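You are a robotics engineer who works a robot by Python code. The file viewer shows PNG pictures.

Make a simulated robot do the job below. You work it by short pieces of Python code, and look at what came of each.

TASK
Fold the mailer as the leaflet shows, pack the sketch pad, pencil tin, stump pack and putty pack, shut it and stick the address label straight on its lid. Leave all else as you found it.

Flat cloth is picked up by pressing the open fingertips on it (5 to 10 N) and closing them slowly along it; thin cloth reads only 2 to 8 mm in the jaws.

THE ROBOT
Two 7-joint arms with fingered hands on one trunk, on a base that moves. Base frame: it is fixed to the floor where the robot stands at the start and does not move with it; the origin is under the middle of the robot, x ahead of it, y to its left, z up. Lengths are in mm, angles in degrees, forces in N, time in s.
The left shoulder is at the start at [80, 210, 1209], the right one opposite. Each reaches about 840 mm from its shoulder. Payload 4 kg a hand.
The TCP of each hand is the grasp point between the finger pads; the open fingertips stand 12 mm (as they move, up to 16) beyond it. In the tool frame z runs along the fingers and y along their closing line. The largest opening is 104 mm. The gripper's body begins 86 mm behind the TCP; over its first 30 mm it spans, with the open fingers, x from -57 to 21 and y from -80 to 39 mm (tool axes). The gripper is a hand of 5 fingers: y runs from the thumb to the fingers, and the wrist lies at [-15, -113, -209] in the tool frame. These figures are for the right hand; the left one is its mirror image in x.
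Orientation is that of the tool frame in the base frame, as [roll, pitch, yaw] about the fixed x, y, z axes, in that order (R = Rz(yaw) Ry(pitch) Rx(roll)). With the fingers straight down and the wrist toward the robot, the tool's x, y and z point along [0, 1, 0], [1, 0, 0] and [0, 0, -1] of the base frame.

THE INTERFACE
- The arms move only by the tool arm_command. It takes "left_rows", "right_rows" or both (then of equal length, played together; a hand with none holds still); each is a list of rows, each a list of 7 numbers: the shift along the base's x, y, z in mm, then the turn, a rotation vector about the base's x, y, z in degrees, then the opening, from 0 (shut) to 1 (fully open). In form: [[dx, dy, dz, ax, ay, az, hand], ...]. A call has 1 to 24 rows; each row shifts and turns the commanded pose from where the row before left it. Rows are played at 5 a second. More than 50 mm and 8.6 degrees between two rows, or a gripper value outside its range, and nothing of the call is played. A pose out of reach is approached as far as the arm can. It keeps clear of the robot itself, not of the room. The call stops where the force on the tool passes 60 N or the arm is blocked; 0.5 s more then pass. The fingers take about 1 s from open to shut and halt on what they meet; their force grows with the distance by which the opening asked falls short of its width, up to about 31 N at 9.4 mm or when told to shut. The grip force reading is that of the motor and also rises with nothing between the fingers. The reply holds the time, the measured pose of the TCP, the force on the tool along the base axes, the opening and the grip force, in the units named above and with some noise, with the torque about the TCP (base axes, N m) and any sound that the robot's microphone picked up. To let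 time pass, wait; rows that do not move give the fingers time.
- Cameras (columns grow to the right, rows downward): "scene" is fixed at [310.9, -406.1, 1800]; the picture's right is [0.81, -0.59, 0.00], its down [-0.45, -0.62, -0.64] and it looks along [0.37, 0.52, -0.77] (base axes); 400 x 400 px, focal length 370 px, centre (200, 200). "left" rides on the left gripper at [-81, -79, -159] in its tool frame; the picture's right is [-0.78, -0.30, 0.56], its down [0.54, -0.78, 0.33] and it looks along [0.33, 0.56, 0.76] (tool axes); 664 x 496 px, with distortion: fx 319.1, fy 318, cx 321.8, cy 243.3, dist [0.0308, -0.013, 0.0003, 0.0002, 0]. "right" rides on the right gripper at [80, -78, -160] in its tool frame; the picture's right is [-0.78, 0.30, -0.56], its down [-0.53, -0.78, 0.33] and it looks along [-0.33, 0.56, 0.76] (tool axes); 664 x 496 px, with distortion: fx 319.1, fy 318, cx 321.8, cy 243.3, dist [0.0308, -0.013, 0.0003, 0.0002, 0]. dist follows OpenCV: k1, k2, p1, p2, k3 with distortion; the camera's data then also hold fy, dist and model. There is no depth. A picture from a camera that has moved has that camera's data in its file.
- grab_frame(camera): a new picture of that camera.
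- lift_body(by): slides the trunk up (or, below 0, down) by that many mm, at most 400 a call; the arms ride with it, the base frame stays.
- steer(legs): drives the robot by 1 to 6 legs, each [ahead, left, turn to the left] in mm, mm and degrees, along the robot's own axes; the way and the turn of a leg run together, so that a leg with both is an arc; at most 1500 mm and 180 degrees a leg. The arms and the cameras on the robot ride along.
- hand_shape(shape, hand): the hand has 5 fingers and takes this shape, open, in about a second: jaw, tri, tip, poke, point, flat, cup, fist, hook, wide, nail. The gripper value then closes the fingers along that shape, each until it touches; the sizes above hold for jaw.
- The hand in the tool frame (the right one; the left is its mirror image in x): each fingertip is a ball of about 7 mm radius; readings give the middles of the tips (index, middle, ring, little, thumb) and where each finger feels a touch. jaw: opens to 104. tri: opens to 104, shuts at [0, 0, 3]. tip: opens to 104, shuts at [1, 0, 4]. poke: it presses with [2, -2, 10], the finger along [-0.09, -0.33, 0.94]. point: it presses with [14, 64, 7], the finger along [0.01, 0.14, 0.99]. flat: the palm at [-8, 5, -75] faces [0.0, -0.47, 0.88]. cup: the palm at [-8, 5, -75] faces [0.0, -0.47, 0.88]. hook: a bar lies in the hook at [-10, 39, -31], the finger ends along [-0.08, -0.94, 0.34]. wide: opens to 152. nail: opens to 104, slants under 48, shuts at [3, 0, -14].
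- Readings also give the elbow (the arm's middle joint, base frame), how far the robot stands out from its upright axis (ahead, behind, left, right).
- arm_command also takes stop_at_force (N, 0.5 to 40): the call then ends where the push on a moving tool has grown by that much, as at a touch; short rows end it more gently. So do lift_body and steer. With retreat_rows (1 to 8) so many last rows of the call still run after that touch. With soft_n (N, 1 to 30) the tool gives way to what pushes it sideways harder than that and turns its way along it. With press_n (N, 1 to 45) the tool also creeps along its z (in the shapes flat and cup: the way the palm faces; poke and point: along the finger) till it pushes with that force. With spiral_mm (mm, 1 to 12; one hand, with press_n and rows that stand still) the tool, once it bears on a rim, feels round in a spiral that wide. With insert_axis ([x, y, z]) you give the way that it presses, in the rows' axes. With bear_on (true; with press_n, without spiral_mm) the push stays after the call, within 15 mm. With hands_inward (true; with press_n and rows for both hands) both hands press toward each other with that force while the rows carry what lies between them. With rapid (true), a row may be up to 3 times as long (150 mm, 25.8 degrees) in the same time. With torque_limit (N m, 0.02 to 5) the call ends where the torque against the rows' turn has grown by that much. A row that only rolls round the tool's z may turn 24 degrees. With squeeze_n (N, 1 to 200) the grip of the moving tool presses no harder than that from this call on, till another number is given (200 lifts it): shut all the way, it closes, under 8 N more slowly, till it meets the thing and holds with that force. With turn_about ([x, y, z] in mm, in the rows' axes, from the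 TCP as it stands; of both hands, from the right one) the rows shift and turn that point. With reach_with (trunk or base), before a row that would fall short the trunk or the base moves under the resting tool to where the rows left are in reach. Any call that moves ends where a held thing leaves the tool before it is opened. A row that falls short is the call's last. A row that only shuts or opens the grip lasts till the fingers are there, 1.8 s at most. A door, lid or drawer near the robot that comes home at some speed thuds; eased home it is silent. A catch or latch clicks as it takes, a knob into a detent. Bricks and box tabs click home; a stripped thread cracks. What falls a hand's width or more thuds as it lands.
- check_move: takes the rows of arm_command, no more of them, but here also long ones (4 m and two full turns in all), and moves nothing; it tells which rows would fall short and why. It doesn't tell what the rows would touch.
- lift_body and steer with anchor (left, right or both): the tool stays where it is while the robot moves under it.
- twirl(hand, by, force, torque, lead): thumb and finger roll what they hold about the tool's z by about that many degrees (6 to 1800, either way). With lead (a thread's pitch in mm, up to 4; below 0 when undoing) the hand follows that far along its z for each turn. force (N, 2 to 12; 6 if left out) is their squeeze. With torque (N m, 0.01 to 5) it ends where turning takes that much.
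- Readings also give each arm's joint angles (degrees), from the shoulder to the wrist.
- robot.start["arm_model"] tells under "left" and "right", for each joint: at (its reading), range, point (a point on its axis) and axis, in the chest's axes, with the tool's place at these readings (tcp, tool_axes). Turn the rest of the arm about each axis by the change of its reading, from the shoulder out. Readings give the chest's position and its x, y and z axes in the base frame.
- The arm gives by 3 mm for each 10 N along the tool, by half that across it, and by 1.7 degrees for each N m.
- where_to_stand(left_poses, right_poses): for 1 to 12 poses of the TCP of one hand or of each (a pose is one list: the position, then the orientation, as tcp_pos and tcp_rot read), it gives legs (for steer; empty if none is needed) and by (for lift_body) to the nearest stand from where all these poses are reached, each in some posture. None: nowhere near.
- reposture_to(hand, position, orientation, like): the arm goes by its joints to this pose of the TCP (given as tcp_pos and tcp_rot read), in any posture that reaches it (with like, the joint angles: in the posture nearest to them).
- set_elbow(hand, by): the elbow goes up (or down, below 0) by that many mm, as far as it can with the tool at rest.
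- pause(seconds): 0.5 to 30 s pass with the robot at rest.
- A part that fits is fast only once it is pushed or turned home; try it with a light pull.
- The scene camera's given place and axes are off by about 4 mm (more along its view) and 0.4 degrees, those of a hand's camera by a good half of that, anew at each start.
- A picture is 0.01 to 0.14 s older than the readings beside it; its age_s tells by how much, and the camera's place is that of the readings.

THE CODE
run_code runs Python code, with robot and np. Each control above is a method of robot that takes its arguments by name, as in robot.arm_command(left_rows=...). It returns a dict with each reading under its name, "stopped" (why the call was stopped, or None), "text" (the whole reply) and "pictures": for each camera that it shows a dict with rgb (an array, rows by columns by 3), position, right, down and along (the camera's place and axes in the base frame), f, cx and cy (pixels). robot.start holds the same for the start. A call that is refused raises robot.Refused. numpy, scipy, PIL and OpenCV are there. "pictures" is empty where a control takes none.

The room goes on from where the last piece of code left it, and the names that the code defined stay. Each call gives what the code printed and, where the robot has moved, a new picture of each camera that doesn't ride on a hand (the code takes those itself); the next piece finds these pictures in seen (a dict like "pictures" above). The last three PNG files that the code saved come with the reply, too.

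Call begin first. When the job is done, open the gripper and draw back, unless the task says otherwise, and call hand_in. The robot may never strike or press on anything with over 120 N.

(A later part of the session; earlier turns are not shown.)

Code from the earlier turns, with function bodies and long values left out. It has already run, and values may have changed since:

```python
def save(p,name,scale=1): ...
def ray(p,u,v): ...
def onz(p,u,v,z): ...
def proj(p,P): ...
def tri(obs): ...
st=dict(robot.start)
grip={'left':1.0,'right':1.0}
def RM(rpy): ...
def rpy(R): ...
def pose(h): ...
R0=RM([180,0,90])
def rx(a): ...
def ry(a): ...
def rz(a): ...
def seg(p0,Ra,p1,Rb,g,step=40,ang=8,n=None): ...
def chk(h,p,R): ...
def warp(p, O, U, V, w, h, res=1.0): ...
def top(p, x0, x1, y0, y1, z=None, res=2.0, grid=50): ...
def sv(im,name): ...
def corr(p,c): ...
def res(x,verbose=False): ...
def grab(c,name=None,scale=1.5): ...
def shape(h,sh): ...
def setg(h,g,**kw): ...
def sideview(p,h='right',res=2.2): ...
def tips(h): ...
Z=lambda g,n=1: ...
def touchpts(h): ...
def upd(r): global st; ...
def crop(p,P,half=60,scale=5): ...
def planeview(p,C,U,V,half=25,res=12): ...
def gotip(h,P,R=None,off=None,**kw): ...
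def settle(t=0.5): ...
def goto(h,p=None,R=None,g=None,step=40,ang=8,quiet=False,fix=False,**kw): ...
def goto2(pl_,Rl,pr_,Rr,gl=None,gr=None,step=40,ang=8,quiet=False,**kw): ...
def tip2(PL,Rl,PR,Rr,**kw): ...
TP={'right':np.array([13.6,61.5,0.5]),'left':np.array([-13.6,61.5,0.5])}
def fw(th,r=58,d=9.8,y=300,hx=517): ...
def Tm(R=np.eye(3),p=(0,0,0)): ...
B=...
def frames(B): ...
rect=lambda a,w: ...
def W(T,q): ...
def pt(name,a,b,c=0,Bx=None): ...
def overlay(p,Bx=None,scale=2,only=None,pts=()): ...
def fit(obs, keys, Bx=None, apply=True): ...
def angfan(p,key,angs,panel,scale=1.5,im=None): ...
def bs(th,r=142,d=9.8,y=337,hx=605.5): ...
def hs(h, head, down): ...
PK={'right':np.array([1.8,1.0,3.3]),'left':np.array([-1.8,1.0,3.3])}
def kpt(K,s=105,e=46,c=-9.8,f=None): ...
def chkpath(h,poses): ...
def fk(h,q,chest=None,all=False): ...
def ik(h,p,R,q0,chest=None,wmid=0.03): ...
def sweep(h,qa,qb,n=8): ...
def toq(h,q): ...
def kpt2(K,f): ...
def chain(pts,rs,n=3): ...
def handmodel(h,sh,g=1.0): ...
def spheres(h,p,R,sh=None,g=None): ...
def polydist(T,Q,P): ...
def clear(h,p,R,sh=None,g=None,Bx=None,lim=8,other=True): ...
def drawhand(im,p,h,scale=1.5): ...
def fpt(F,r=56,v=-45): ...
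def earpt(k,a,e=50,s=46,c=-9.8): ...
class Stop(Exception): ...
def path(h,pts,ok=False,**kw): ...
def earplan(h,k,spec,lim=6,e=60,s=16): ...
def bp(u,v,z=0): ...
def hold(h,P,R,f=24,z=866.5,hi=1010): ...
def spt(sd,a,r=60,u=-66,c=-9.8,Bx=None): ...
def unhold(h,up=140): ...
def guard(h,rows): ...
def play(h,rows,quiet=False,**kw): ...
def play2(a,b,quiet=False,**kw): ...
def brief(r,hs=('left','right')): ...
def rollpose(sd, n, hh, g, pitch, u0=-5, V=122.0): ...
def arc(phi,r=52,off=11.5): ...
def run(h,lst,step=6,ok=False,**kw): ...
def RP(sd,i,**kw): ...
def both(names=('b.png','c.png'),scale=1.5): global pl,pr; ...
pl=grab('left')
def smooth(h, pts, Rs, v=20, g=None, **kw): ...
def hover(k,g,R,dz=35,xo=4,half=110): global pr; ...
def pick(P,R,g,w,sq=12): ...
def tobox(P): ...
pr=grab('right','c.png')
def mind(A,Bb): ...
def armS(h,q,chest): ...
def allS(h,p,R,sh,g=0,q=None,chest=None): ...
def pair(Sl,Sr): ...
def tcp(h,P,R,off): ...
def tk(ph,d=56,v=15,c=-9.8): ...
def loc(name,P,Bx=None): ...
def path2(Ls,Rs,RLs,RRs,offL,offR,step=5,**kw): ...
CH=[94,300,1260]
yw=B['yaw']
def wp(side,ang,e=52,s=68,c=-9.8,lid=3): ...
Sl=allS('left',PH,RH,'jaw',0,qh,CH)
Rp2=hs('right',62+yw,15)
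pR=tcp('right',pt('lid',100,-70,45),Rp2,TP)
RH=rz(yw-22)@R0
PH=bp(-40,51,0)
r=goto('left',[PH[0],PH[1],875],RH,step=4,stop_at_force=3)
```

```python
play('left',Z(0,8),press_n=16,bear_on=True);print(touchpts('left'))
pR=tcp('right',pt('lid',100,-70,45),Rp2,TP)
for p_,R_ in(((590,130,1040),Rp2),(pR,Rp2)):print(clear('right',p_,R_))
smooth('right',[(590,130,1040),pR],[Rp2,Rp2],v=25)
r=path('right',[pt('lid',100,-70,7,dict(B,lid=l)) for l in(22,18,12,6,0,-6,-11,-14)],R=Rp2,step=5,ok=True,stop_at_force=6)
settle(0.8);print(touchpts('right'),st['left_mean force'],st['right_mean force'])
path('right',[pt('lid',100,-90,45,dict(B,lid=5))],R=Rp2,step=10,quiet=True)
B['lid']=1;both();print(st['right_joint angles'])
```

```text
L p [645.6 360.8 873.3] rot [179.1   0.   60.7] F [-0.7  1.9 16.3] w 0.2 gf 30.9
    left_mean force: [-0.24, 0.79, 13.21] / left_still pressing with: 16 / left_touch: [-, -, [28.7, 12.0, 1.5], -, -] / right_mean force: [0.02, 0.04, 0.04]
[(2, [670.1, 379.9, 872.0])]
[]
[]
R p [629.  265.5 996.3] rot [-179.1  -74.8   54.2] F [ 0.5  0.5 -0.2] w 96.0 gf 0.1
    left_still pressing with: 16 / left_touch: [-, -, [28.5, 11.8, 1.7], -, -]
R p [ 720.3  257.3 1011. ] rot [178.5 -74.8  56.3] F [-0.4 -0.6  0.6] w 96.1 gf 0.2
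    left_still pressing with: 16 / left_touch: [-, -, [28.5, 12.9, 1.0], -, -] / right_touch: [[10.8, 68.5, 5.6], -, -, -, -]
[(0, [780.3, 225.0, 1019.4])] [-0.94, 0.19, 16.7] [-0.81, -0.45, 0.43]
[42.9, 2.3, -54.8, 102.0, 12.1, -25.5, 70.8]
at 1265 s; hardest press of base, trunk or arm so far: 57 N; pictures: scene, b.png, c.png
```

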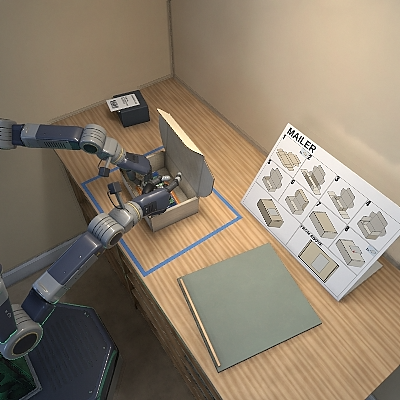

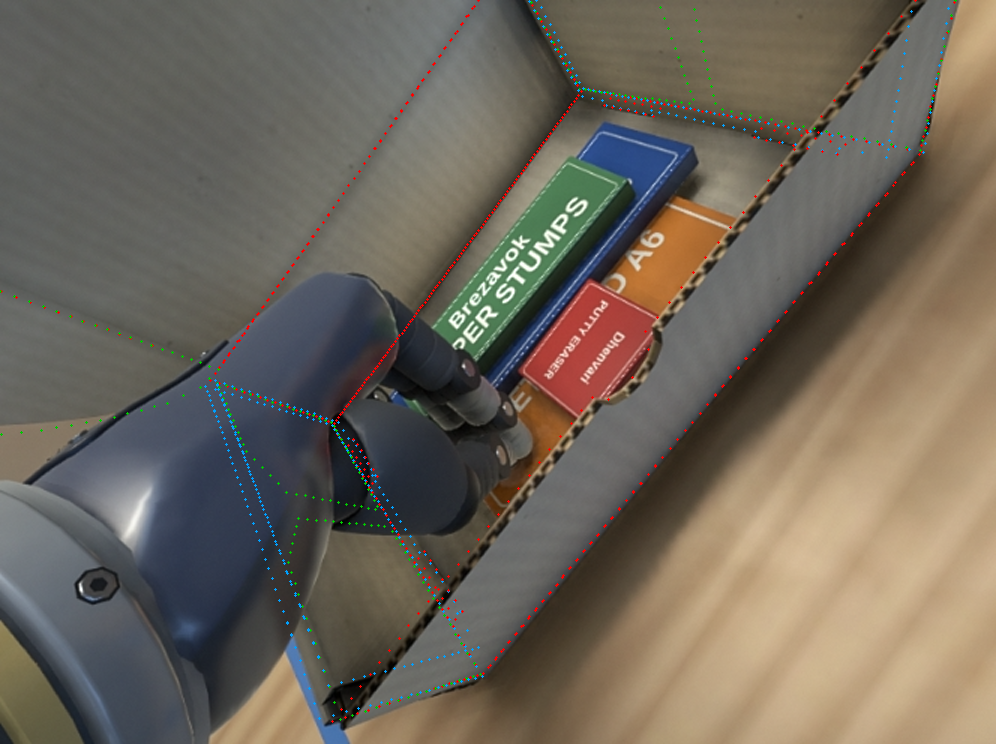

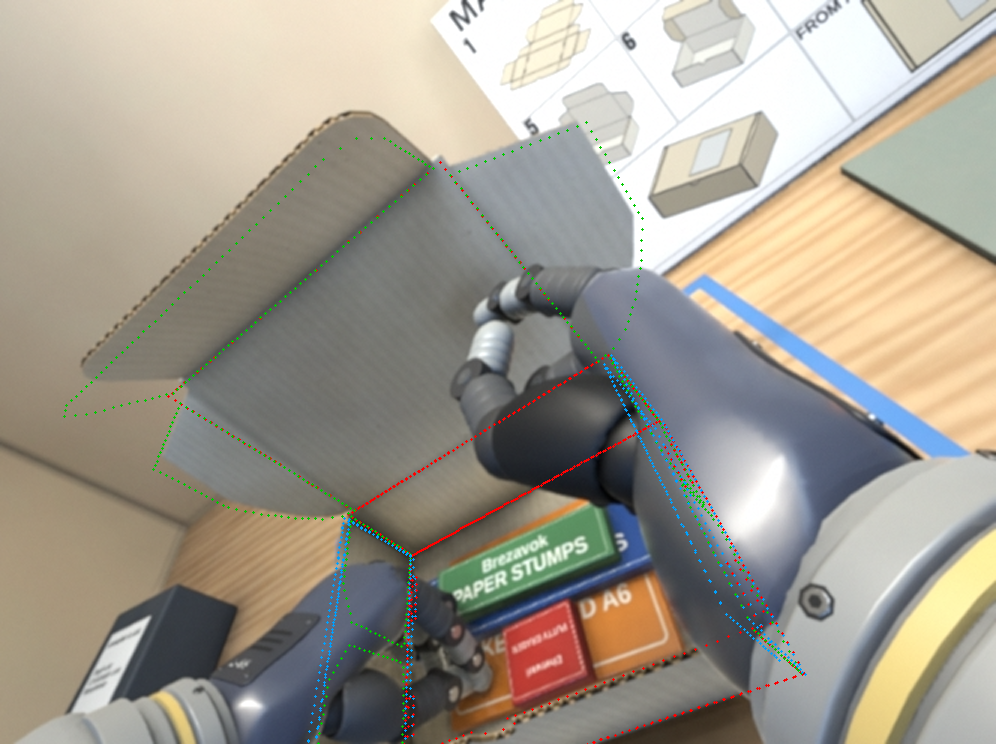

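```python
obs=[(pr,1.5,'wR',(64,122,0),(578,125)),(pr,1.5,'wR',(64,63,0),(633,212)),(pr,1.5,'lid',(151,110,0),(441,156)),(pr,1.5,'lid',(151,-110,0),(441,156)),(pr,1.5,'wL',(64,-122,0),(161,458)),(pr,1.5,'tuck',(62,100,0),(82,364)),(pr,1.5,'tuck',(62,-100,0),(350,112))]
obs.pop(2)
fit(obs,['lid','tuck'])
CH=st['chest position']
Sl=allS('left',*pose('left'),'jaw',0,np.array(st['left_joint angles']),CH)
def wingpose(side,ang,hd,g,lid,e=48,s=95,dn=20):
    sg=1 if side=='right' else -1
    R=hs(side,sg*hd+B['yaw'],dn);nm='wR' if side=='right' else 'wL'
    P=pt(nm,e,sg*s,-1.4,dict(B,lid=lid,**{nm:ang}))
    return P-R@np.array([0,52*g,3.]),R
q0=np.array(st['right_joint angles']);poses=[]
for ang,hd,g in((0,88,0),(20,68,0),(40,48,0),(55,35,0),(75,28,0.2),(98,25,0.2)):
    p_,R_=wingpose('right',ang,hd,g,B['lid']);q0,e=ik('right',p_,R_,q0,CH);poses.append((p_,R_))
    print(ang,p_.round(),q0.round(),round(e,1),clear('right',p_,R_,'tri',g+0.03,dict(B,wR=ang),other=False,lim=5),pair(Sl,allS('right',p_,R_,'tri',g,q0,CH)))
p0,R0w=poses[0];pre=p0-R0w[:,2]*45
chkpath('right',[((650,130,1020),Rp2),(pre+[-30,0,0],R0w),(pre,R0w)]+poses)
```

```text
{'lid': -6.5, 'tuck': 53.1} err [3.2 6.5 3.4 5.8 4.2 4.3]
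0 [ 756.  133. 1020.] [ 34.  42. -33.  59.  86. -52.   8.] 0.0 [('index', 'wR', -1), ('middle', 'wR', 2), ('thumb', 'wR', 0)] (208, 'index', 'thumb')
20 [ 739.  138. 1023.] [ 31.  25. -27.  82.  51. -39.  38.] 0.0 [('index', 'wR', -1), ('middle', 'wR', 1), ('thumb', 'wR', 0)] (198, 'index', 'thumb')
40 [ 725.  148. 1025.] [  7.  15. -11.  94.  -1. -35.  81.] 0.0 [('index', 'wR', -1), ('middle', 'wR', 1), ('thumb', 'wR', 0)] (165, 'cam', 'wrist')
55 [ 717.  159. 1027.] [-21.  14.  10.  95. -35. -41. 110.] 0.0 [('index', 'wR', -1), ('middle', 'wR', 1), ('thumb', 'wR', 0)] (109, 'cam', 'arm')
75 [ 708.  185. 1028.] [-46.  17.  29.  93. -54. -47. 122.] 0.0 [('index', 'wR', -1), ('middle', 'wR', 1)] (63, 'cam', 'arm')
98 [ 709.  204. 1028.] [-54.  22.  36.  90. -63. -50. 127.] 0.0 [('index', 'wR', -2), ('middle', 'wR', 0)] (36, 'cam', 'wrist')
every row is in reach
right
at 1265 s; hardest press of base, trunk or arm so far: 57 N; pictures: scene
```

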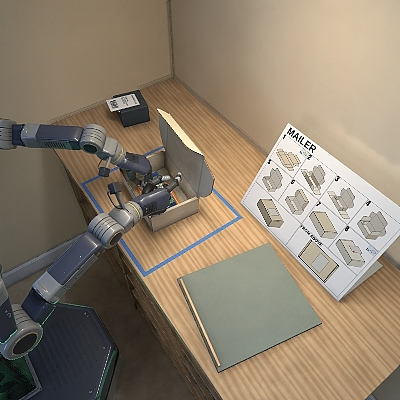

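```python
smooth('right',[(650,130,1020)],[Rp2],v=25)
shape('right','tri');play('right',Z(0.45,1),quiet=True)
for p_ in(pre+[-30,0,0],pre):print(clear('right',p_,R0w,'tri',0.45))
smooth('right',[pre+[-40,-10,0],pre],[R0w,R0w],v=25)
both();print(st['right_joint angles'],st.get('left_still pressing with'),st['left_mean force'])
```

```text
R p [ 651.3  129.2 1018.8] rot [-179.6  -75.1   54.5] F [ 0.2  0.3 -0.5] w 95.8 gf 0.1
    left_still pressing with: 16 / left_touch: [-, -, [29.7, 12.6, 1.1], -, -]
[]
[]
R p [ 748.4   91.3 1035.7] rot [-179.   -69.9   79.8] F [ 0.3 -0.3  0.1] w 46.6 gf 0.1
    left_still pressing with: 16 / left_touch: [-, -, [29.6, 12.4, 1.6], -, -]
[43.6, 46.8, -43.4, 59.4, 95.0, -53.4, 8.4] 16 [-0.44, 0.45, 16.47]
at 1274 s; hardest press of base, trunk or arm so far: 57 N; pictures: scene, b.png, c.png
```

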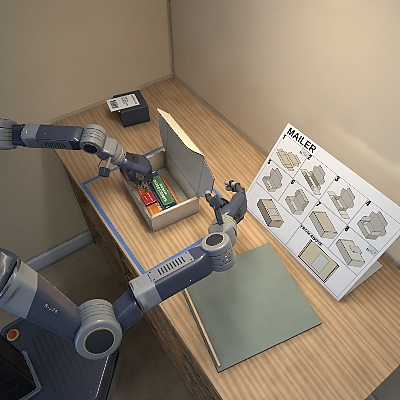

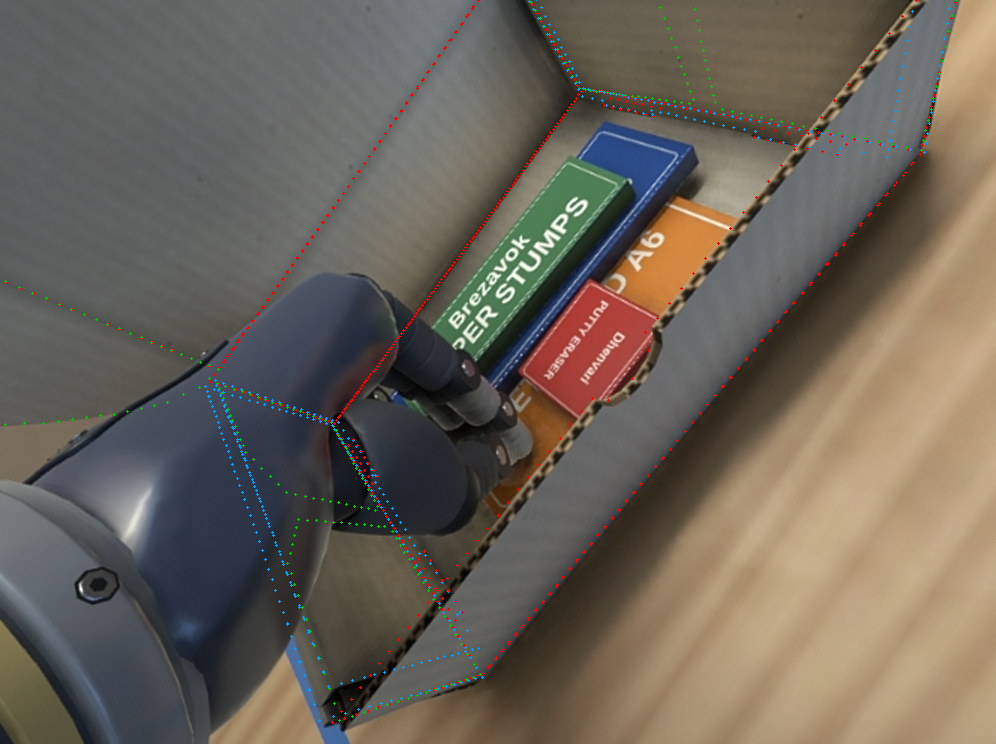

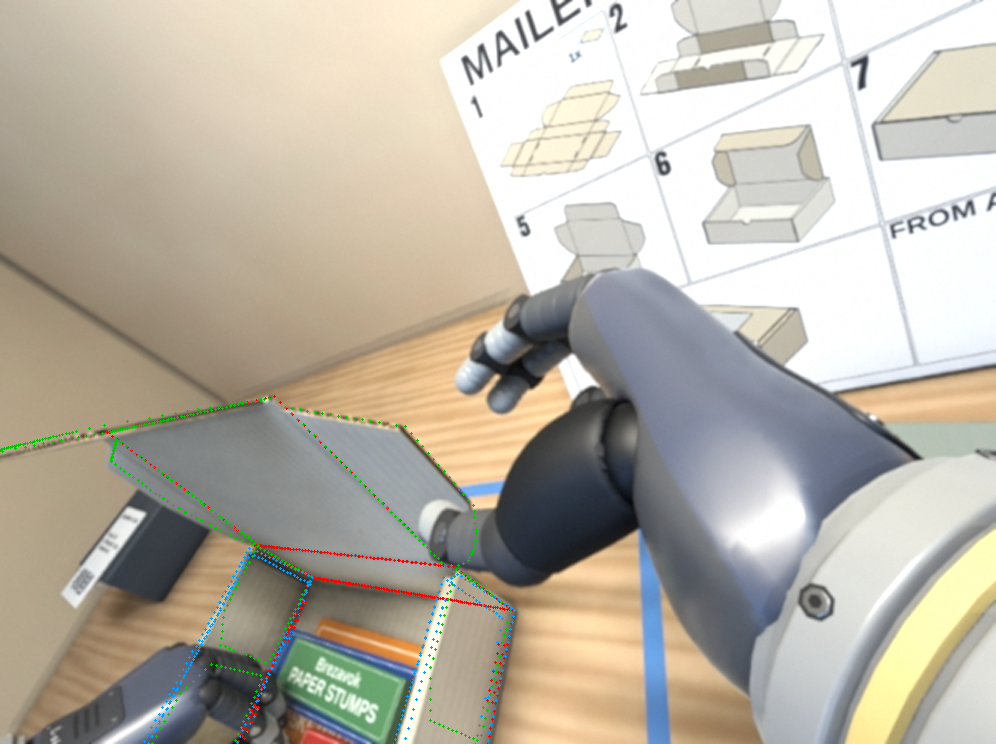

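```python
r=goto('right',p0,R0w,step=8,stop_at_force=3)
play('right',Z(0,6),squeeze_n=14);print(touchpts('right'),[loc('wR',t[1]) for t in touchpts('right')])
lst=[wingpose('right',a,88-a*0.96,0,B['lid'])+(0,) for a in range(5,56,5)]
r=run('right',lst,step=5,ok=True,stop_at_force=8)
settle(0.6);B['wR']=55;print(r['stopped'],[loc('wR',t[1]) for t in touchpts('right') or []],st['left_mean force'],st['right_mean force'],st['right_gripper_width'],st['right_joint angles'])
both()
```

```text
R p [ 755.5  132.9 1022.6] rot [179.7 -69.9  81.2] F [-0.4  0.6  1. ] w 46.6 gf 0.0
    left_still pressing with: 16 / left_touch: [-, -, [30.8, 12.9, 0.8], -, -]
R p [ 755.8  133.  1022.5] rot [179.7 -69.9  81.1] F [-0.1  0.5  0.4] w 0.0 gf 14.0
    left_mean force: [-0.6, 0.61, 16.39] / left_still pressing with: 16 / left_touch: [-, -, [30.4, 12.9, 0.9], -, -] / right_mean force: [0.0, 0.03, 0.12] / right_touch: [[10.6, -1.1, 4.1], [-10.1, -3.0, 3.0], -, -, [0.1, -4.2, 2.4]]
[(0, [755.9, 140.6, 1031.0]), (1, [752.8, 132.8, 1012.0]), (4, [752.0, 135.9, 1021.8])] [array([ 43.7, 106.5,   1.6]), array([51.8, 87.4,  0.5]), array([48.8, 96.9,  3.3])]
R p [ 717.8  156.2 1023.9] rot [179.2 -69.8  29. ] F [-0.3 -2.8 -1.8] w 0.0 gf 14.0
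    left_still pressing with: 16 / right_touch: [[7.4, -0.4, 2.3], [-9.6, -1.3, 2.4], -, -, [-1.5, -4.4, 2.8]]
None [array([47.2, 99.9, -2.5]), array([50.3, 82.2, -3.8]), array([48.1, 90.6, -0.7])] [0.98, 1.04, 16.26] [-0.09, -2.81, -0.95] 0.0 [12.7, 15.0, -30.1, 96.0, -34.4, -45.3, 118.9]
at 1284 s; hardest press of base, trunk or arm so far: 57 N; pictures: scene, b.png, c.png
```

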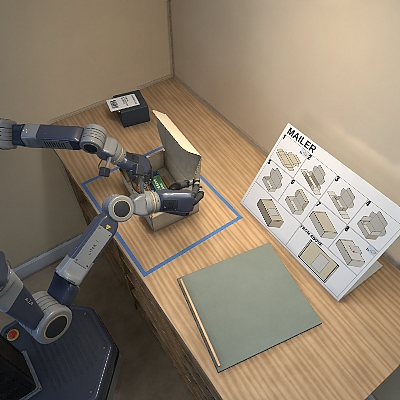

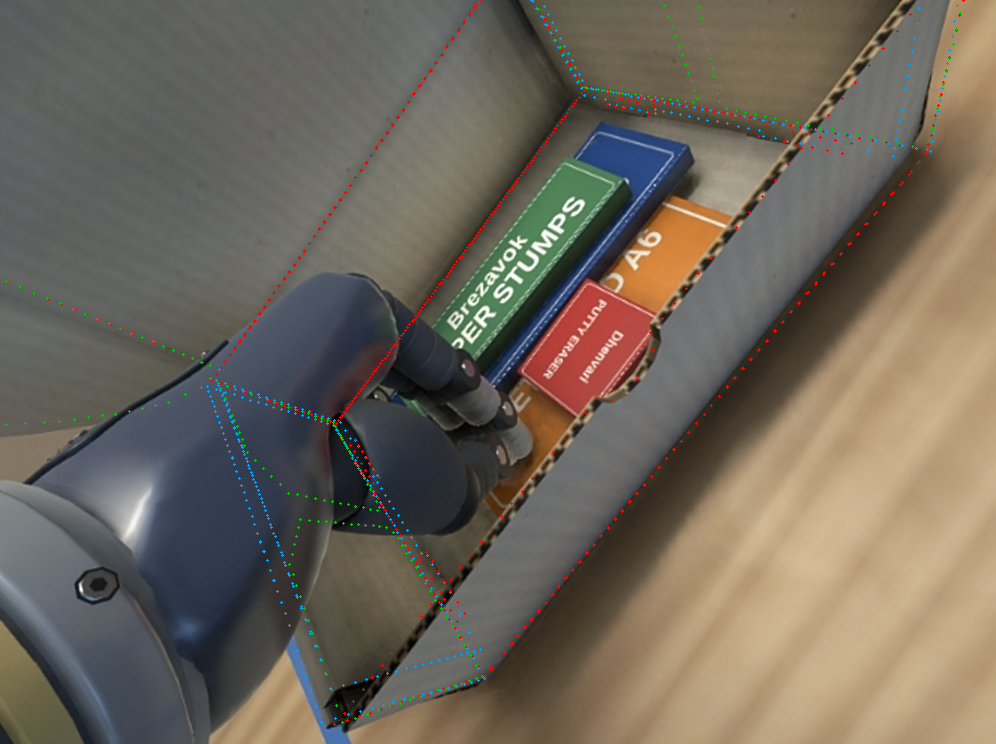

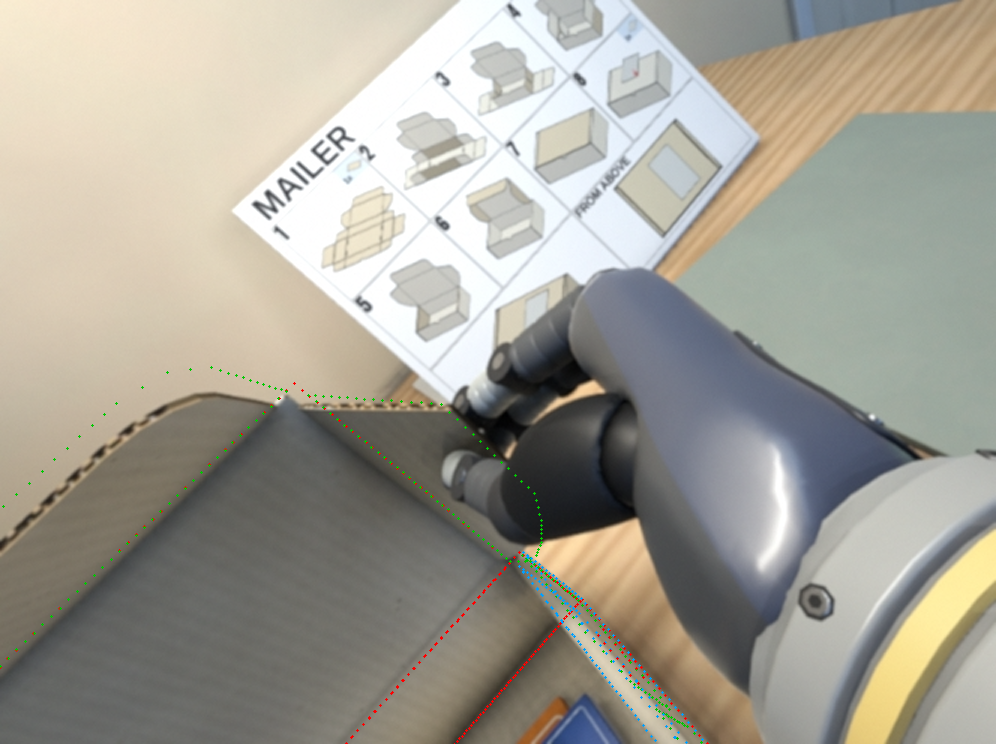

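```python
B['yaw']+=0.6
lst=[]
for a in range(60,103,4):
    g=float(np.interp(a,[55,70],[0.03,0.22]));lst.append(wingpose('right',a,np.interp(a,[55,80,100],[35,28,25]),g,B['lid'],e=46)+(g,))
r=run('right',lst,step=5,ok=True,stop_at_force=8,squeeze_n=200)
settle(0.8);B['wR']=100;print(r['stopped'],[loc('wR',t[1]) for t in touchpts('right') or []],st['left_mean force'],st['right_mean force'],st['right_gripper_width'],st['right_joint angles'])
both()
```

```text
R p [ 713.1  207.7 1031.5] rot [-179.3  -70.5   17.8] F [ 0.1 -2.7 -0.5] w 23.5 gf 0.0
    left_still pressing with: 16 / left_touch: [-, -, [30.6, 13.2, 0.6], -, -] / right_touch: [[8.0, 15.7, 7.1], -, -, -, -]
None [array([ 40.4, 107.7,   2.4])] [0.99, 1.14, 15.88] [0.06, -2.57, -0.49] 22.0 [-0.4, 21.9, -34.7, 90.0, -50.0, -65.7, 139.7]
at 1289 s; hardest press of base, trunk or arm so far: 57 N; pictures: scene, b.png, c.png
```

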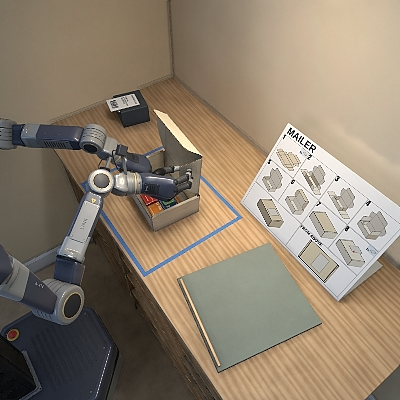

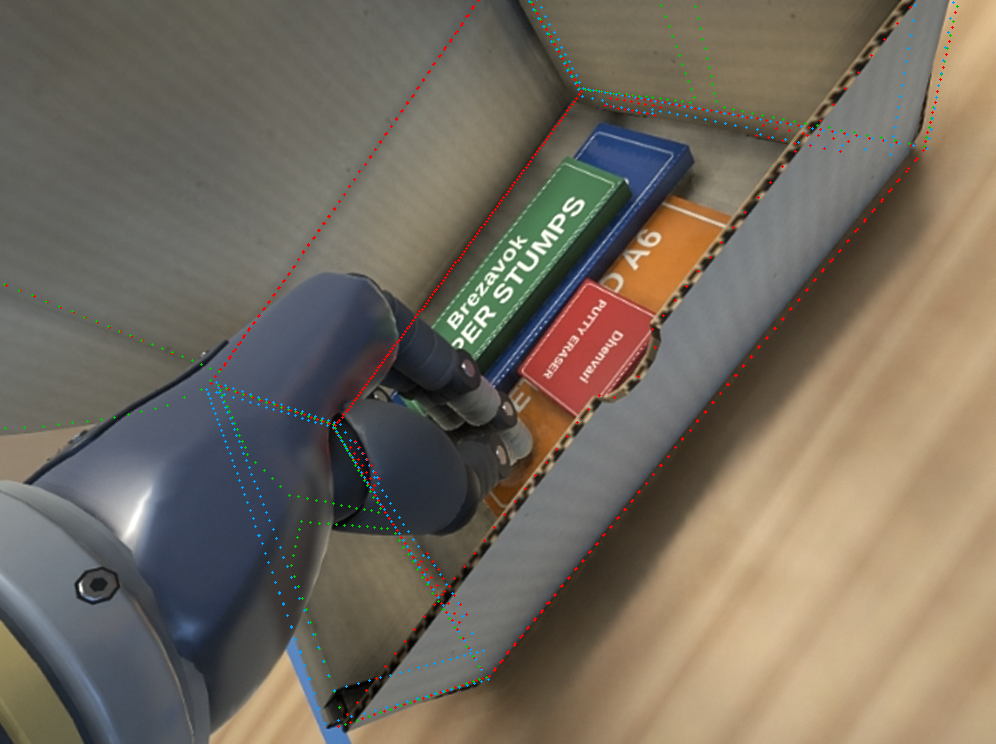

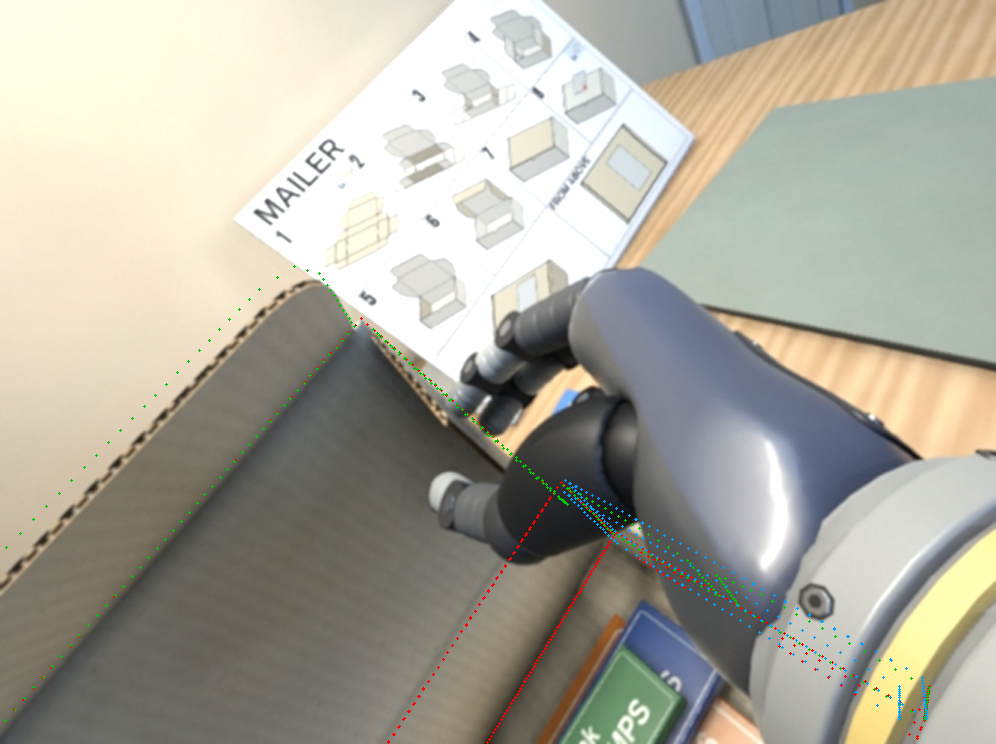

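```python
lst=[]
for a in range(96,61,-6):
    g=float(np.interp(a,[62,100],[0.5,0.22]));lst.append(wingpose('right',a,np.interp(a,[55,80,100],[35,28,25]),g,B['lid'],e=46)+(g,))
r=run('right',lst,step=6,ok=True,stop_at_force=5)
p_,R_=pose('right')
goto('right',p_-R_[:,2]*60,R_,step=12,stop_at_force=4,quiet=True)
B['wR']=80;both();print(pose('right')[0],st['right_joint angles'],st['right_elbow'])
sv(angfan(pr,'wR',[70,75,80,85],'wR'),'a.png')
```

```text
R p [ 705.7  193.  1026.4] rot [179.4 -69.7  26.1] F [0.1 0.  0.7] w 47.9 gf 0.0
    left_still pressing with: 16
[ 654.8  167.5 1047. ] [10.3, 6.6, -32.4, 109.4, -41.4, -54.5, 119.5] [182.0, 75.8, 963.7]
at 1295 s; hardest press of base, trunk or arm so far: 57 N; pictures: scene, b.png, c.png, a.png
```

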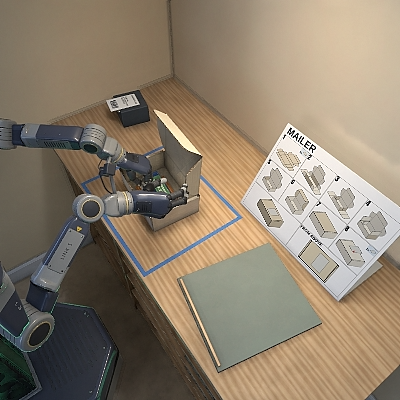

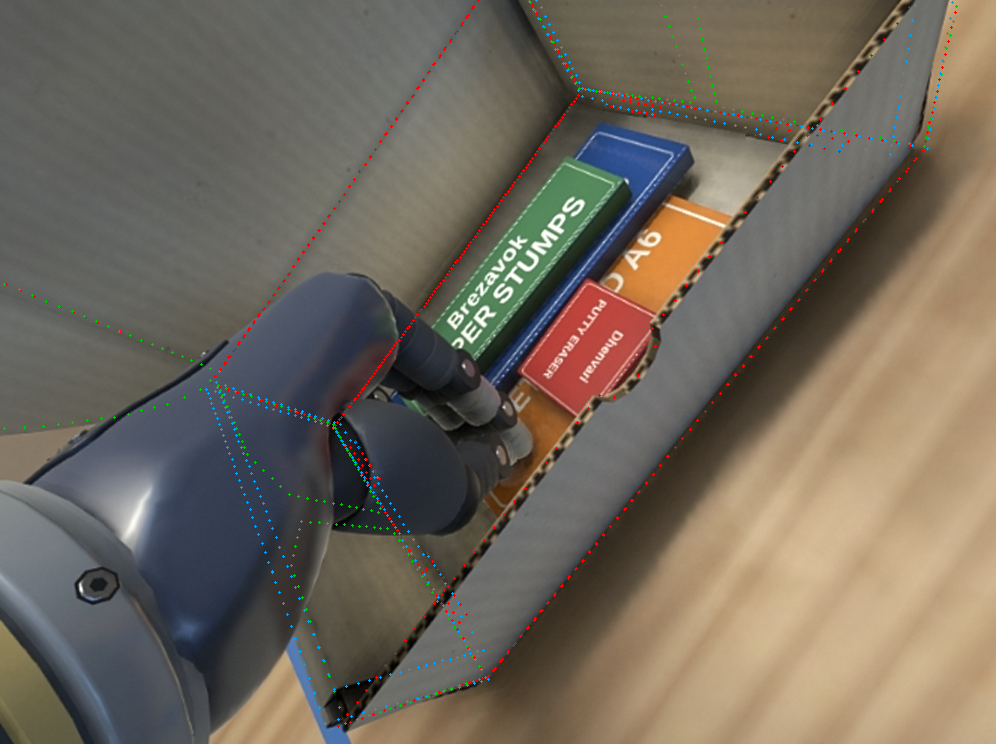

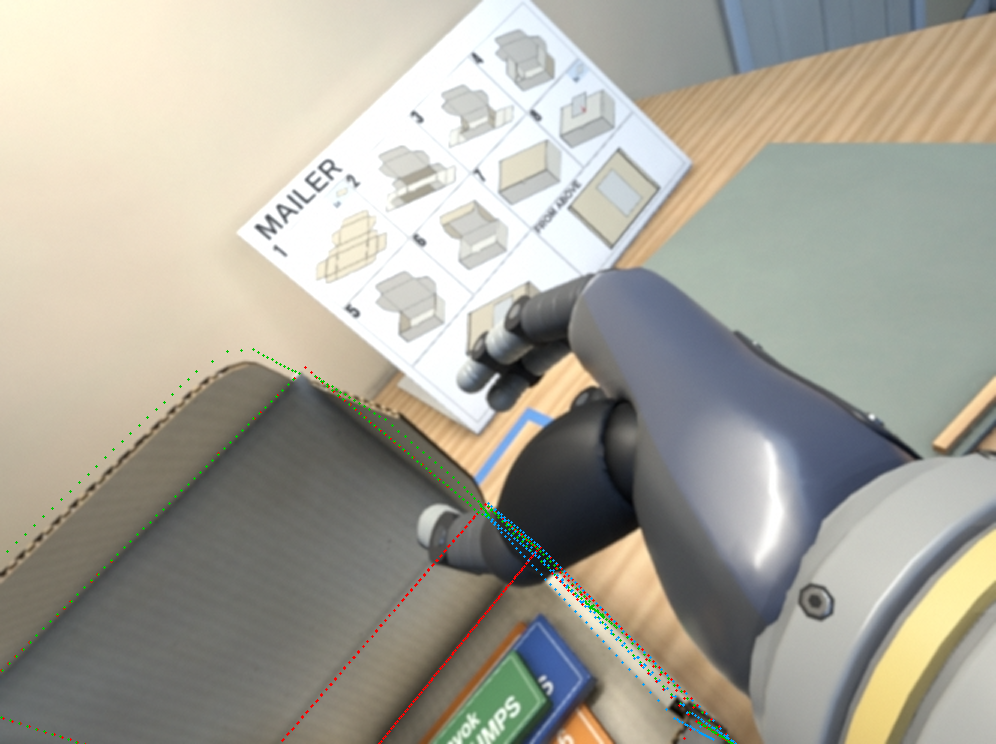

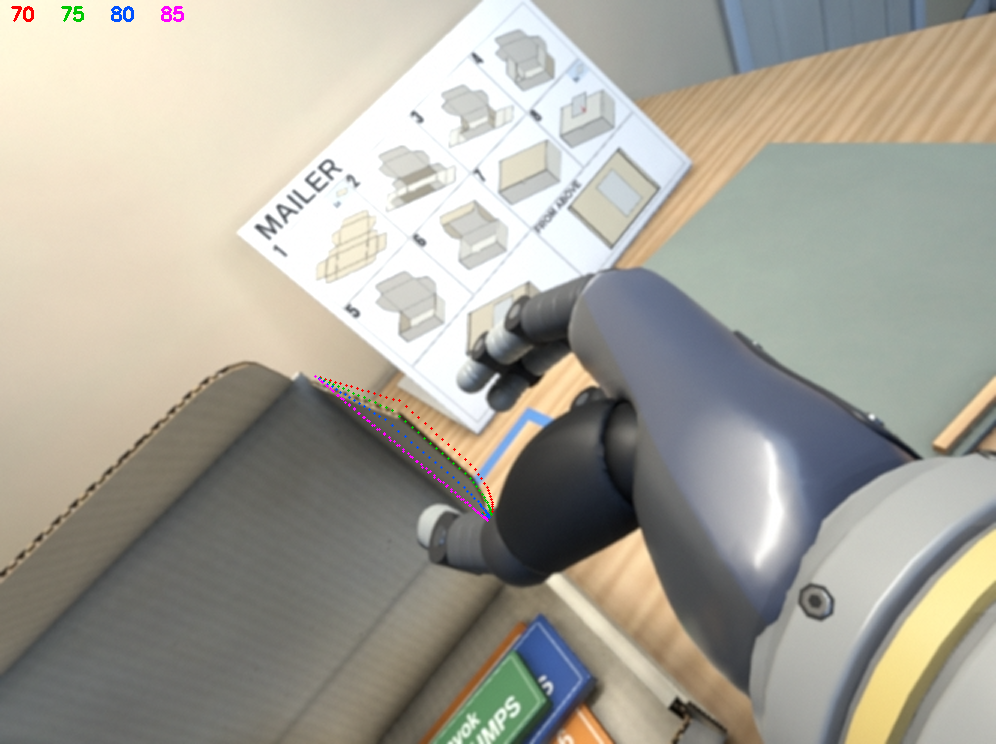

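```python
B['wR']=74
play('left',[[0,0,5,0,0,0,0]]*2+[[0,0,18,0,0,0,0]]*5,quiet=True)
smooth('left',[(580,450,1030)],[rz(-40)@R0],v=25)
RHr=rz(B['yaw']+35)@R0
chkpath('right',[((600,170,1030),RHr)])
smooth('right',[(600,170,1030)],[RHr],v=25,g=0)
print(st['right_joint angles'],st['left_joint angles'])
r=upd(robot.steer(legs=[[30,35,0]]));print(st['robot x, y, heading'],st['chest position'],st['stands out'])
both()
```

```text
L p [ 580.4  451.2 1031.5] rot [179.9  -0.1  50.3] F [-0.1 -0.3  0.7] w 0.2 gf 30.9
every row is in reach
right 
R p [ 598.2  168.5 1029.7] rot [179.8   0.  118.3] F [0.9 0.1 0. ] w 0.2 gf 30.6
[27.1, 40.1, -37.4, 104.3, 33.3, -95.9, -1.1] [52.1, 59.6, -68.8, 104.8, 62.6, -78.1, 0.3]
[118.9, 331.1, 0.3] [121.5, 335.6, 1260.7] [565.0, 270.0, 501.0, 366.0]
at 1310 s; hardest press of base, trunk or arm so far: 57 N; pictures: scene, b.png, c.png
```

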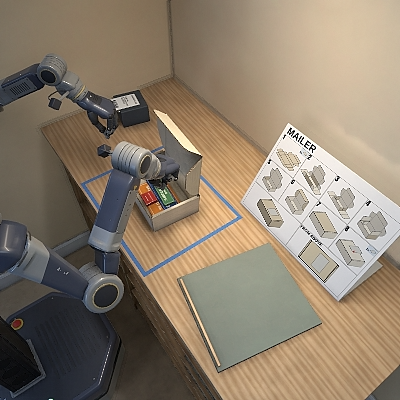

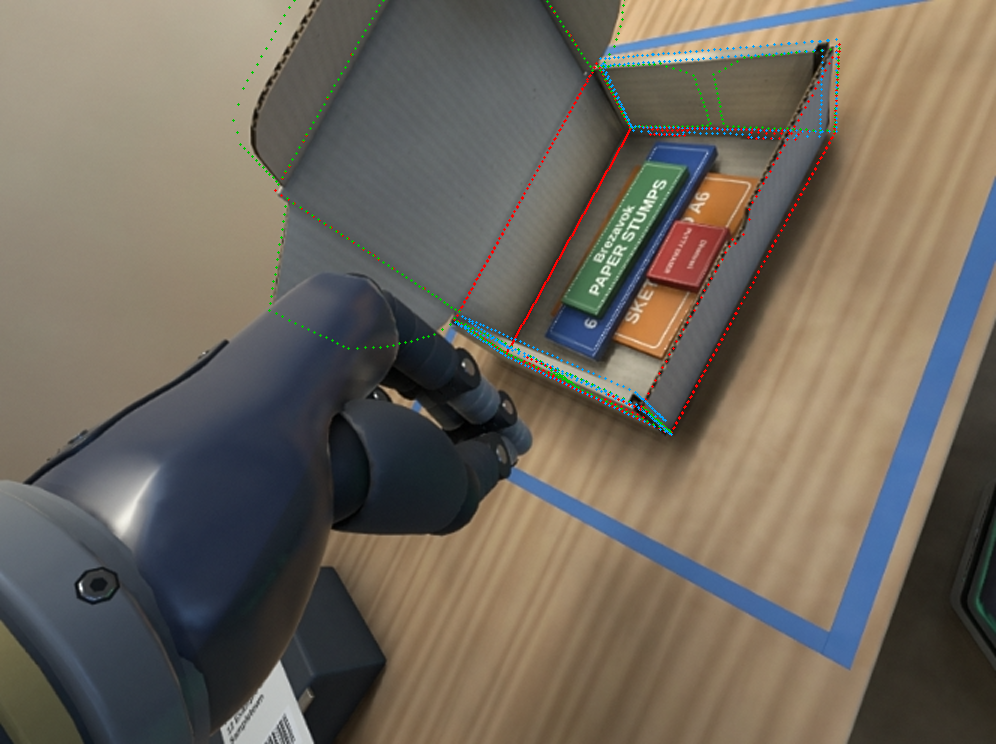

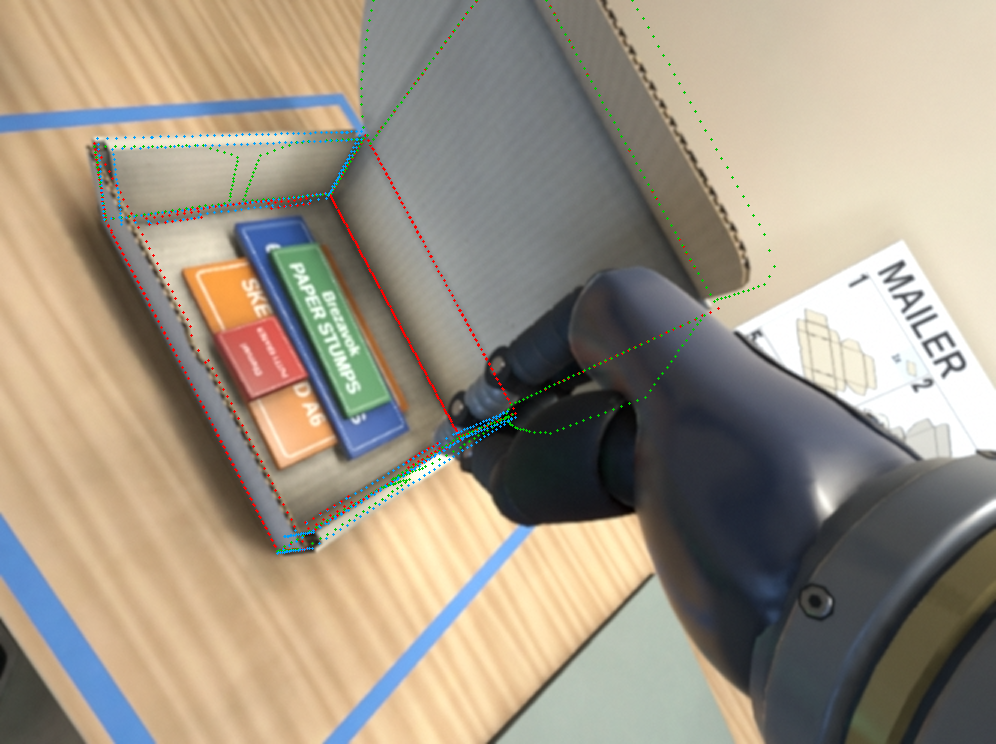

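```python
obs=[(pl,1.5,'F',(71,-118,0),(637,400)),(pl,1.5,'F',(71,118,0),(824,48)),(pl,1.5,'F',(0,-118,-3),(672,433)),(pl,1.5,'F',(0,118,-3),(829,137)),(pl,1.5,'wL',(64,-122,0),(273,310)),(pl,1.5,'lid',(151,110,0),(282,189)),(pl,1.5,'tuck',(62,100,0),(253,131)),
(pr,1.5,'F',(71,-118,0),(99,147)),(pr,1.5,'F',(71,118,0),(314,543)),(pr,1.5,'F',(0,118,-3),(282,553)),(pr,1.5,'tuck',(62,-100,0),(748,268))]
fit(obs,['x','y','yaw','lid','tuck'])
RHr=rz(B['yaw']+30)@R0;PHr=bp(-36,-51,0);PHr[2]=872
for z in(990,950,872):print(clear('right',[PHr[0],PHr[1],z],RHr,'tri',0,lim=9))
CH=st['chest position']
qh,e=ik('right',PHr,RHr,np.array(st['right_joint angles']),CH);Sr=allS('right',PHr,RHr,'tri',0,qh,CH)
q0=np.array(st['left_joint angles']);poses=[]
for ang,hd,g in((0,80,0),(20,64,0),(40,48,0),(55,37,0),(75,30,0.2),(98,28,0.2)):
    p_,R_=wingpose('left',ang,hd,g,B['lid']);q0,e=ik('left',p_,R_,q0,CH);poses.append((p_,R_))
    print(ang,p_.round(),q0.round(),round(e,1),(p_+R_@[15,-113,-209]).round(),clear('left',p_,R_,'tri',g+0.03,dict(B,wL=ang),other=False,lim=5),pair(allS('left',p_,R_,'tri',g,q0,CH),Sr))
p0,R0w=poses[0];pre=p0-R0w[:,2]*45
chkpath('left',[(pre+[-70,0,0],R0w),(pre,R0w)]+poses)
```

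```text
{'x': 680.8, 'y': 305.4, 'yaw': -5.9, 'lid': -4.0, 'tuck': 58.6} err [2.7 3.  0.7 3.  3.2 4.8 1.3 2.4 1.2 2.6 5.7]
[]
[]
[('middle', 'base', 9)]
0 [ 793.  455. 1021.] [ 29.  45. -35.  55.  90. -52.   7.] 0.0 [ 666.  648. 1078.] [('index', 'wL', -1), ('middle', 'wL', 1), ('thumb', 'wL', 0)] (203, 'thumb', 'index')
20 [ 775.  455. 1023.] [ 29.  31. -32.  77.  61. -41.  31.] 0.0 [ 600.  605. 1080.] [('index', 'wL', -1), ('middle', 'wL', 1), ('thumb', 'wL', 0)] (193, 'thumb', 'index')
40 [ 759.  448. 1025.] [ 17.  19. -21.  90.  23. -35.  62.] 0.0 [ 549.  544. 1082.] [('index', 'wL', -1), ('middle', 'wL', 1), ('thumb', 'wL', 0)] (178, 'wrist', 'cam')
55 [ 749.  439. 1026.] [ -4.  14.  -7.  95.  -9. -36.  88.] 0.0 [ 525.  494. 1083.] [('index', 'wL', -1), ('middle', 'wL', 1), ('thumb', 'wL', 0)] (129, 'arm', 'cam')
75 [ 734.  417. 1027.] [-29.  13.  12.  97. -32. -40. 106.] 0.0 [ 505.  443. 1084.] [('index', 'wL', -1), ('middle', 'wL', 1)] (83, 'arm', 'cam')
98 [ 731.  398. 1027.] [-44.  15.  25.  95. -40. -41. 110.] 0.0 [ 501.  416. 1084.] [('index', 'wL', -3), ('middle', 'wL', 0)] (58, 'wrist', 'cam')
every row is in reach
left
at 1310 s; hardest press of base, trunk or arm so far: 57 N; pictures: scene
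```

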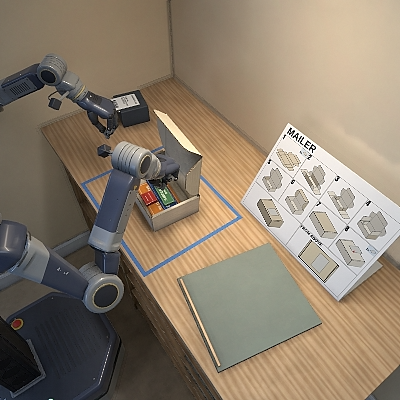

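```python
smooth('right',[(PHr[0]-5,PHr[1],985),(PHr[0],PHr[1],945)],[RHr,RHr],v=25)
r=goto('right',[PHr[0],PHr[1],875],RHr,step=10,stop_at_force=3)
if not r['stopped']: play('right',Z(0,8),press_n=18,bear_on=True)
print(touchpts('right'))
shape('left','tri');play('left',Z(0.45,1),quiet=True)
smooth('left',[pre+[-80,10,0],pre],[R0w,R0w],v=25)
both();print(st['left_joint angles'],st['left_elbow'],st['stands out'])
```

```text
R p [639.7 260.1 945.5] rot [179.9   0.1 114. ] F [0.  0.4 0.3] w 0.2 gf 30.6
R p [639.8 256.6 883.7] rot [179.9  -0.1 114.2] F [ 0.  -0.3  0.4] w 0.2 gf 30.7
    stopped in row 8 (right hand): the force on the tool changed by as much as was asked; the commanded pose now lies on the row's line, as far along as the tool got
None
L p [ 790.2  497.4 1036.2] rot [-179.7   69.9   94.3] F [-0.8 -0.1  0.3] w 46.6 gf 0.1
[36.7, 48.9, -42.5, 55.4, 97.0, -53.7, 6.0] [360.8, 686.2, 1055.6] [736.0, 270.0, 416.0, 326.0]
at 1328 s; hardest press of base, trunk or arm so far: 57 N; pictures: scene, b.png, c.png
```

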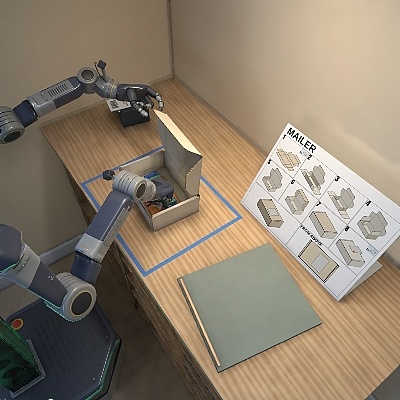

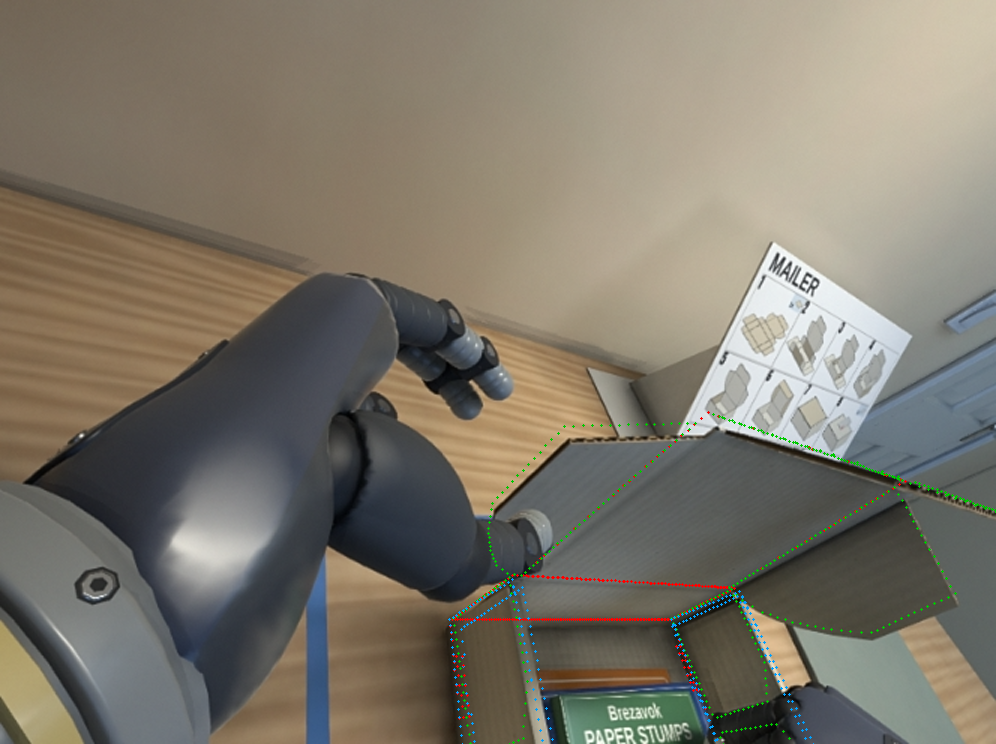

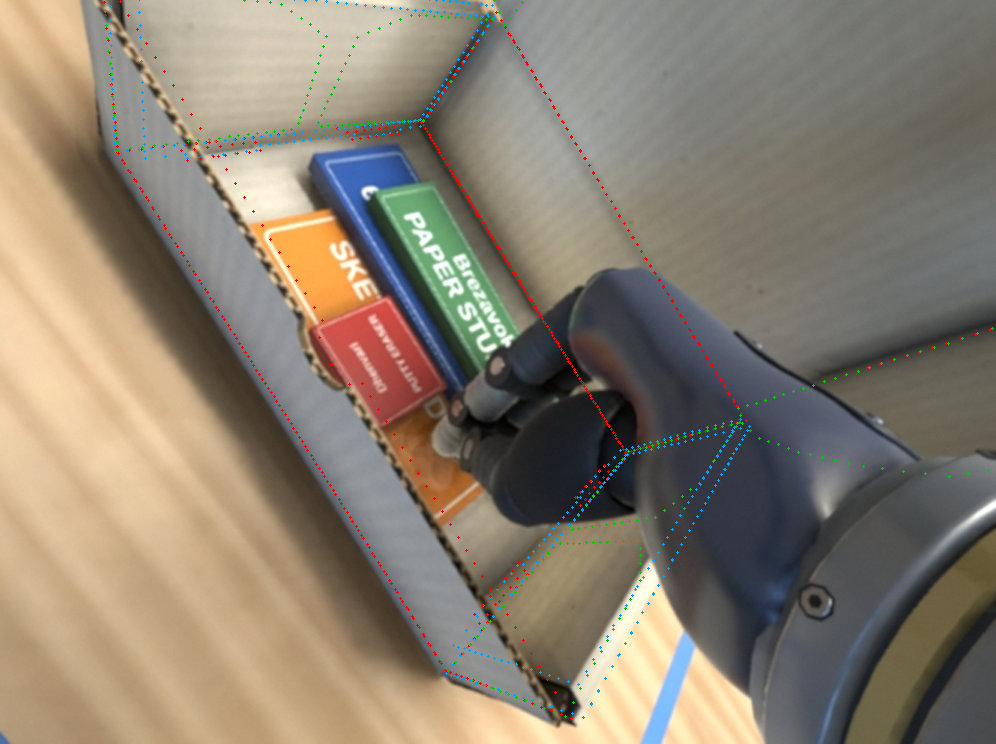

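```python
r=play('right',[[0,0,-2,0,0,0,0]]*4,stop_at_force=4);print(touchpts('right'))
play('right',Z(0,8),press_n=18,bear_on=True);print(touchpts('right'))
if pose('right')[0][2]>878: raise Stop('holder high')
B['lid']=-2.5
p0,R0w=wingpose('left',0,80,0,B['lid'])
r=goto('left',p0,R0w,step=8,stop_at_force=3)
play('left',Z(0,6),squeeze_n=14);print([loc('wL',t[1]) for t in touchpts('left')])
lst=[wingpose('left',a,np.interp(a,[0,20,40,55],[80,64,48,37]),0,B['lid'])+(0,) for a in range(5,56,5)]
r=run('left',lst,step=5,ok=True,stop_at_force=8)
settle(0.6);B['wL']=55;print(r['stopped'],[loc('wL',t[1]) for t in touchpts('left') or []],st['left_mean force'],st['right_mean force'],st['left_gripper_width'],st['left_joint angles'])
both()
```

```text
R p [639.  258.1 873.9] rot [179.9  -0.1 114.2] F [ 0.9 -0.9  0.4] w 0.2 gf 30.6
None
R p [640.3 257.3 871.7] rot [178.8   0.3 114.2] F [-3.3 -0.5 17.6] w 0.2 gf 31.2
    left_mean force: [-0.04, -0.01, -0.05] / right_mean force: [-2.7, -0.56, 14.77] / right_still pressing with: 18 / right_touch: [-, [-6.9, 4.1, 2.7], -, -, -]
[(1, [646.9, 252.7, 869.1])]
L p [ 793.5  454.8 1019.9] rot [-180.    69.9   94.1] F [ 0.1 -0.3  0.7] w 46.6 gf 0.1
    right_still pressing with: 18 / right_touch: [-, [-9.1, 15.0, 0.7], -, -, -]
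L p [ 793.3  454.3 1020.1] rot [-179.7   69.9   94.3] F [-1.3 -0.8  0.8] w 0.0 gf 14.3
    left_mean force: [-0.4, -0.17, 0.11] / left_touch: [[-9.3, -1.4, 3.4], [8.5, -2.0, 0.6], -, -, [0.1, -5.8, 3.9]] / right_mean force: [-2.62, -0.2, 16.67] / right_still pressing with: 18 / right_touch: [-, [-8.4, 15.5, 1.2], -, -, -]
[array([  43.2, -102.8,   -3.1]), array([ 51.7, -86.8,  -2.5]), array([ 45.2, -93.4,   0.8])]
L p [ 746.8  442.  1024.5] rot [-180.    69.9  137.2] F [ 1.6  3.  -3.4] w 0.0 gf 14.2
    left_touch: [[-7.9, -1.9, 3.8], [9.5, -0.8, 2.3], -, -, [-0.6, -4.7, 3.6]] / right_still pressing with: 18 / right_touch: [-, [-8.9, 15.2, 0.6], -, -, -]
None [array([  46.1, -103.8,   -0.3]), array([ 53. , -86.7,  -2.1]), array([ 49.2, -93.7,   1.3])] [1.7, 3.01, -4.03] [-3.1, -1.42, 19.04] 0.0 [21.4, 16.4, -36.4, 95.5, -10.8, -36.6, 98.2]
at 1342 s; hardest press of base, trunk or arm so far: 57 N; pictures: scene, b.png, c.png
```

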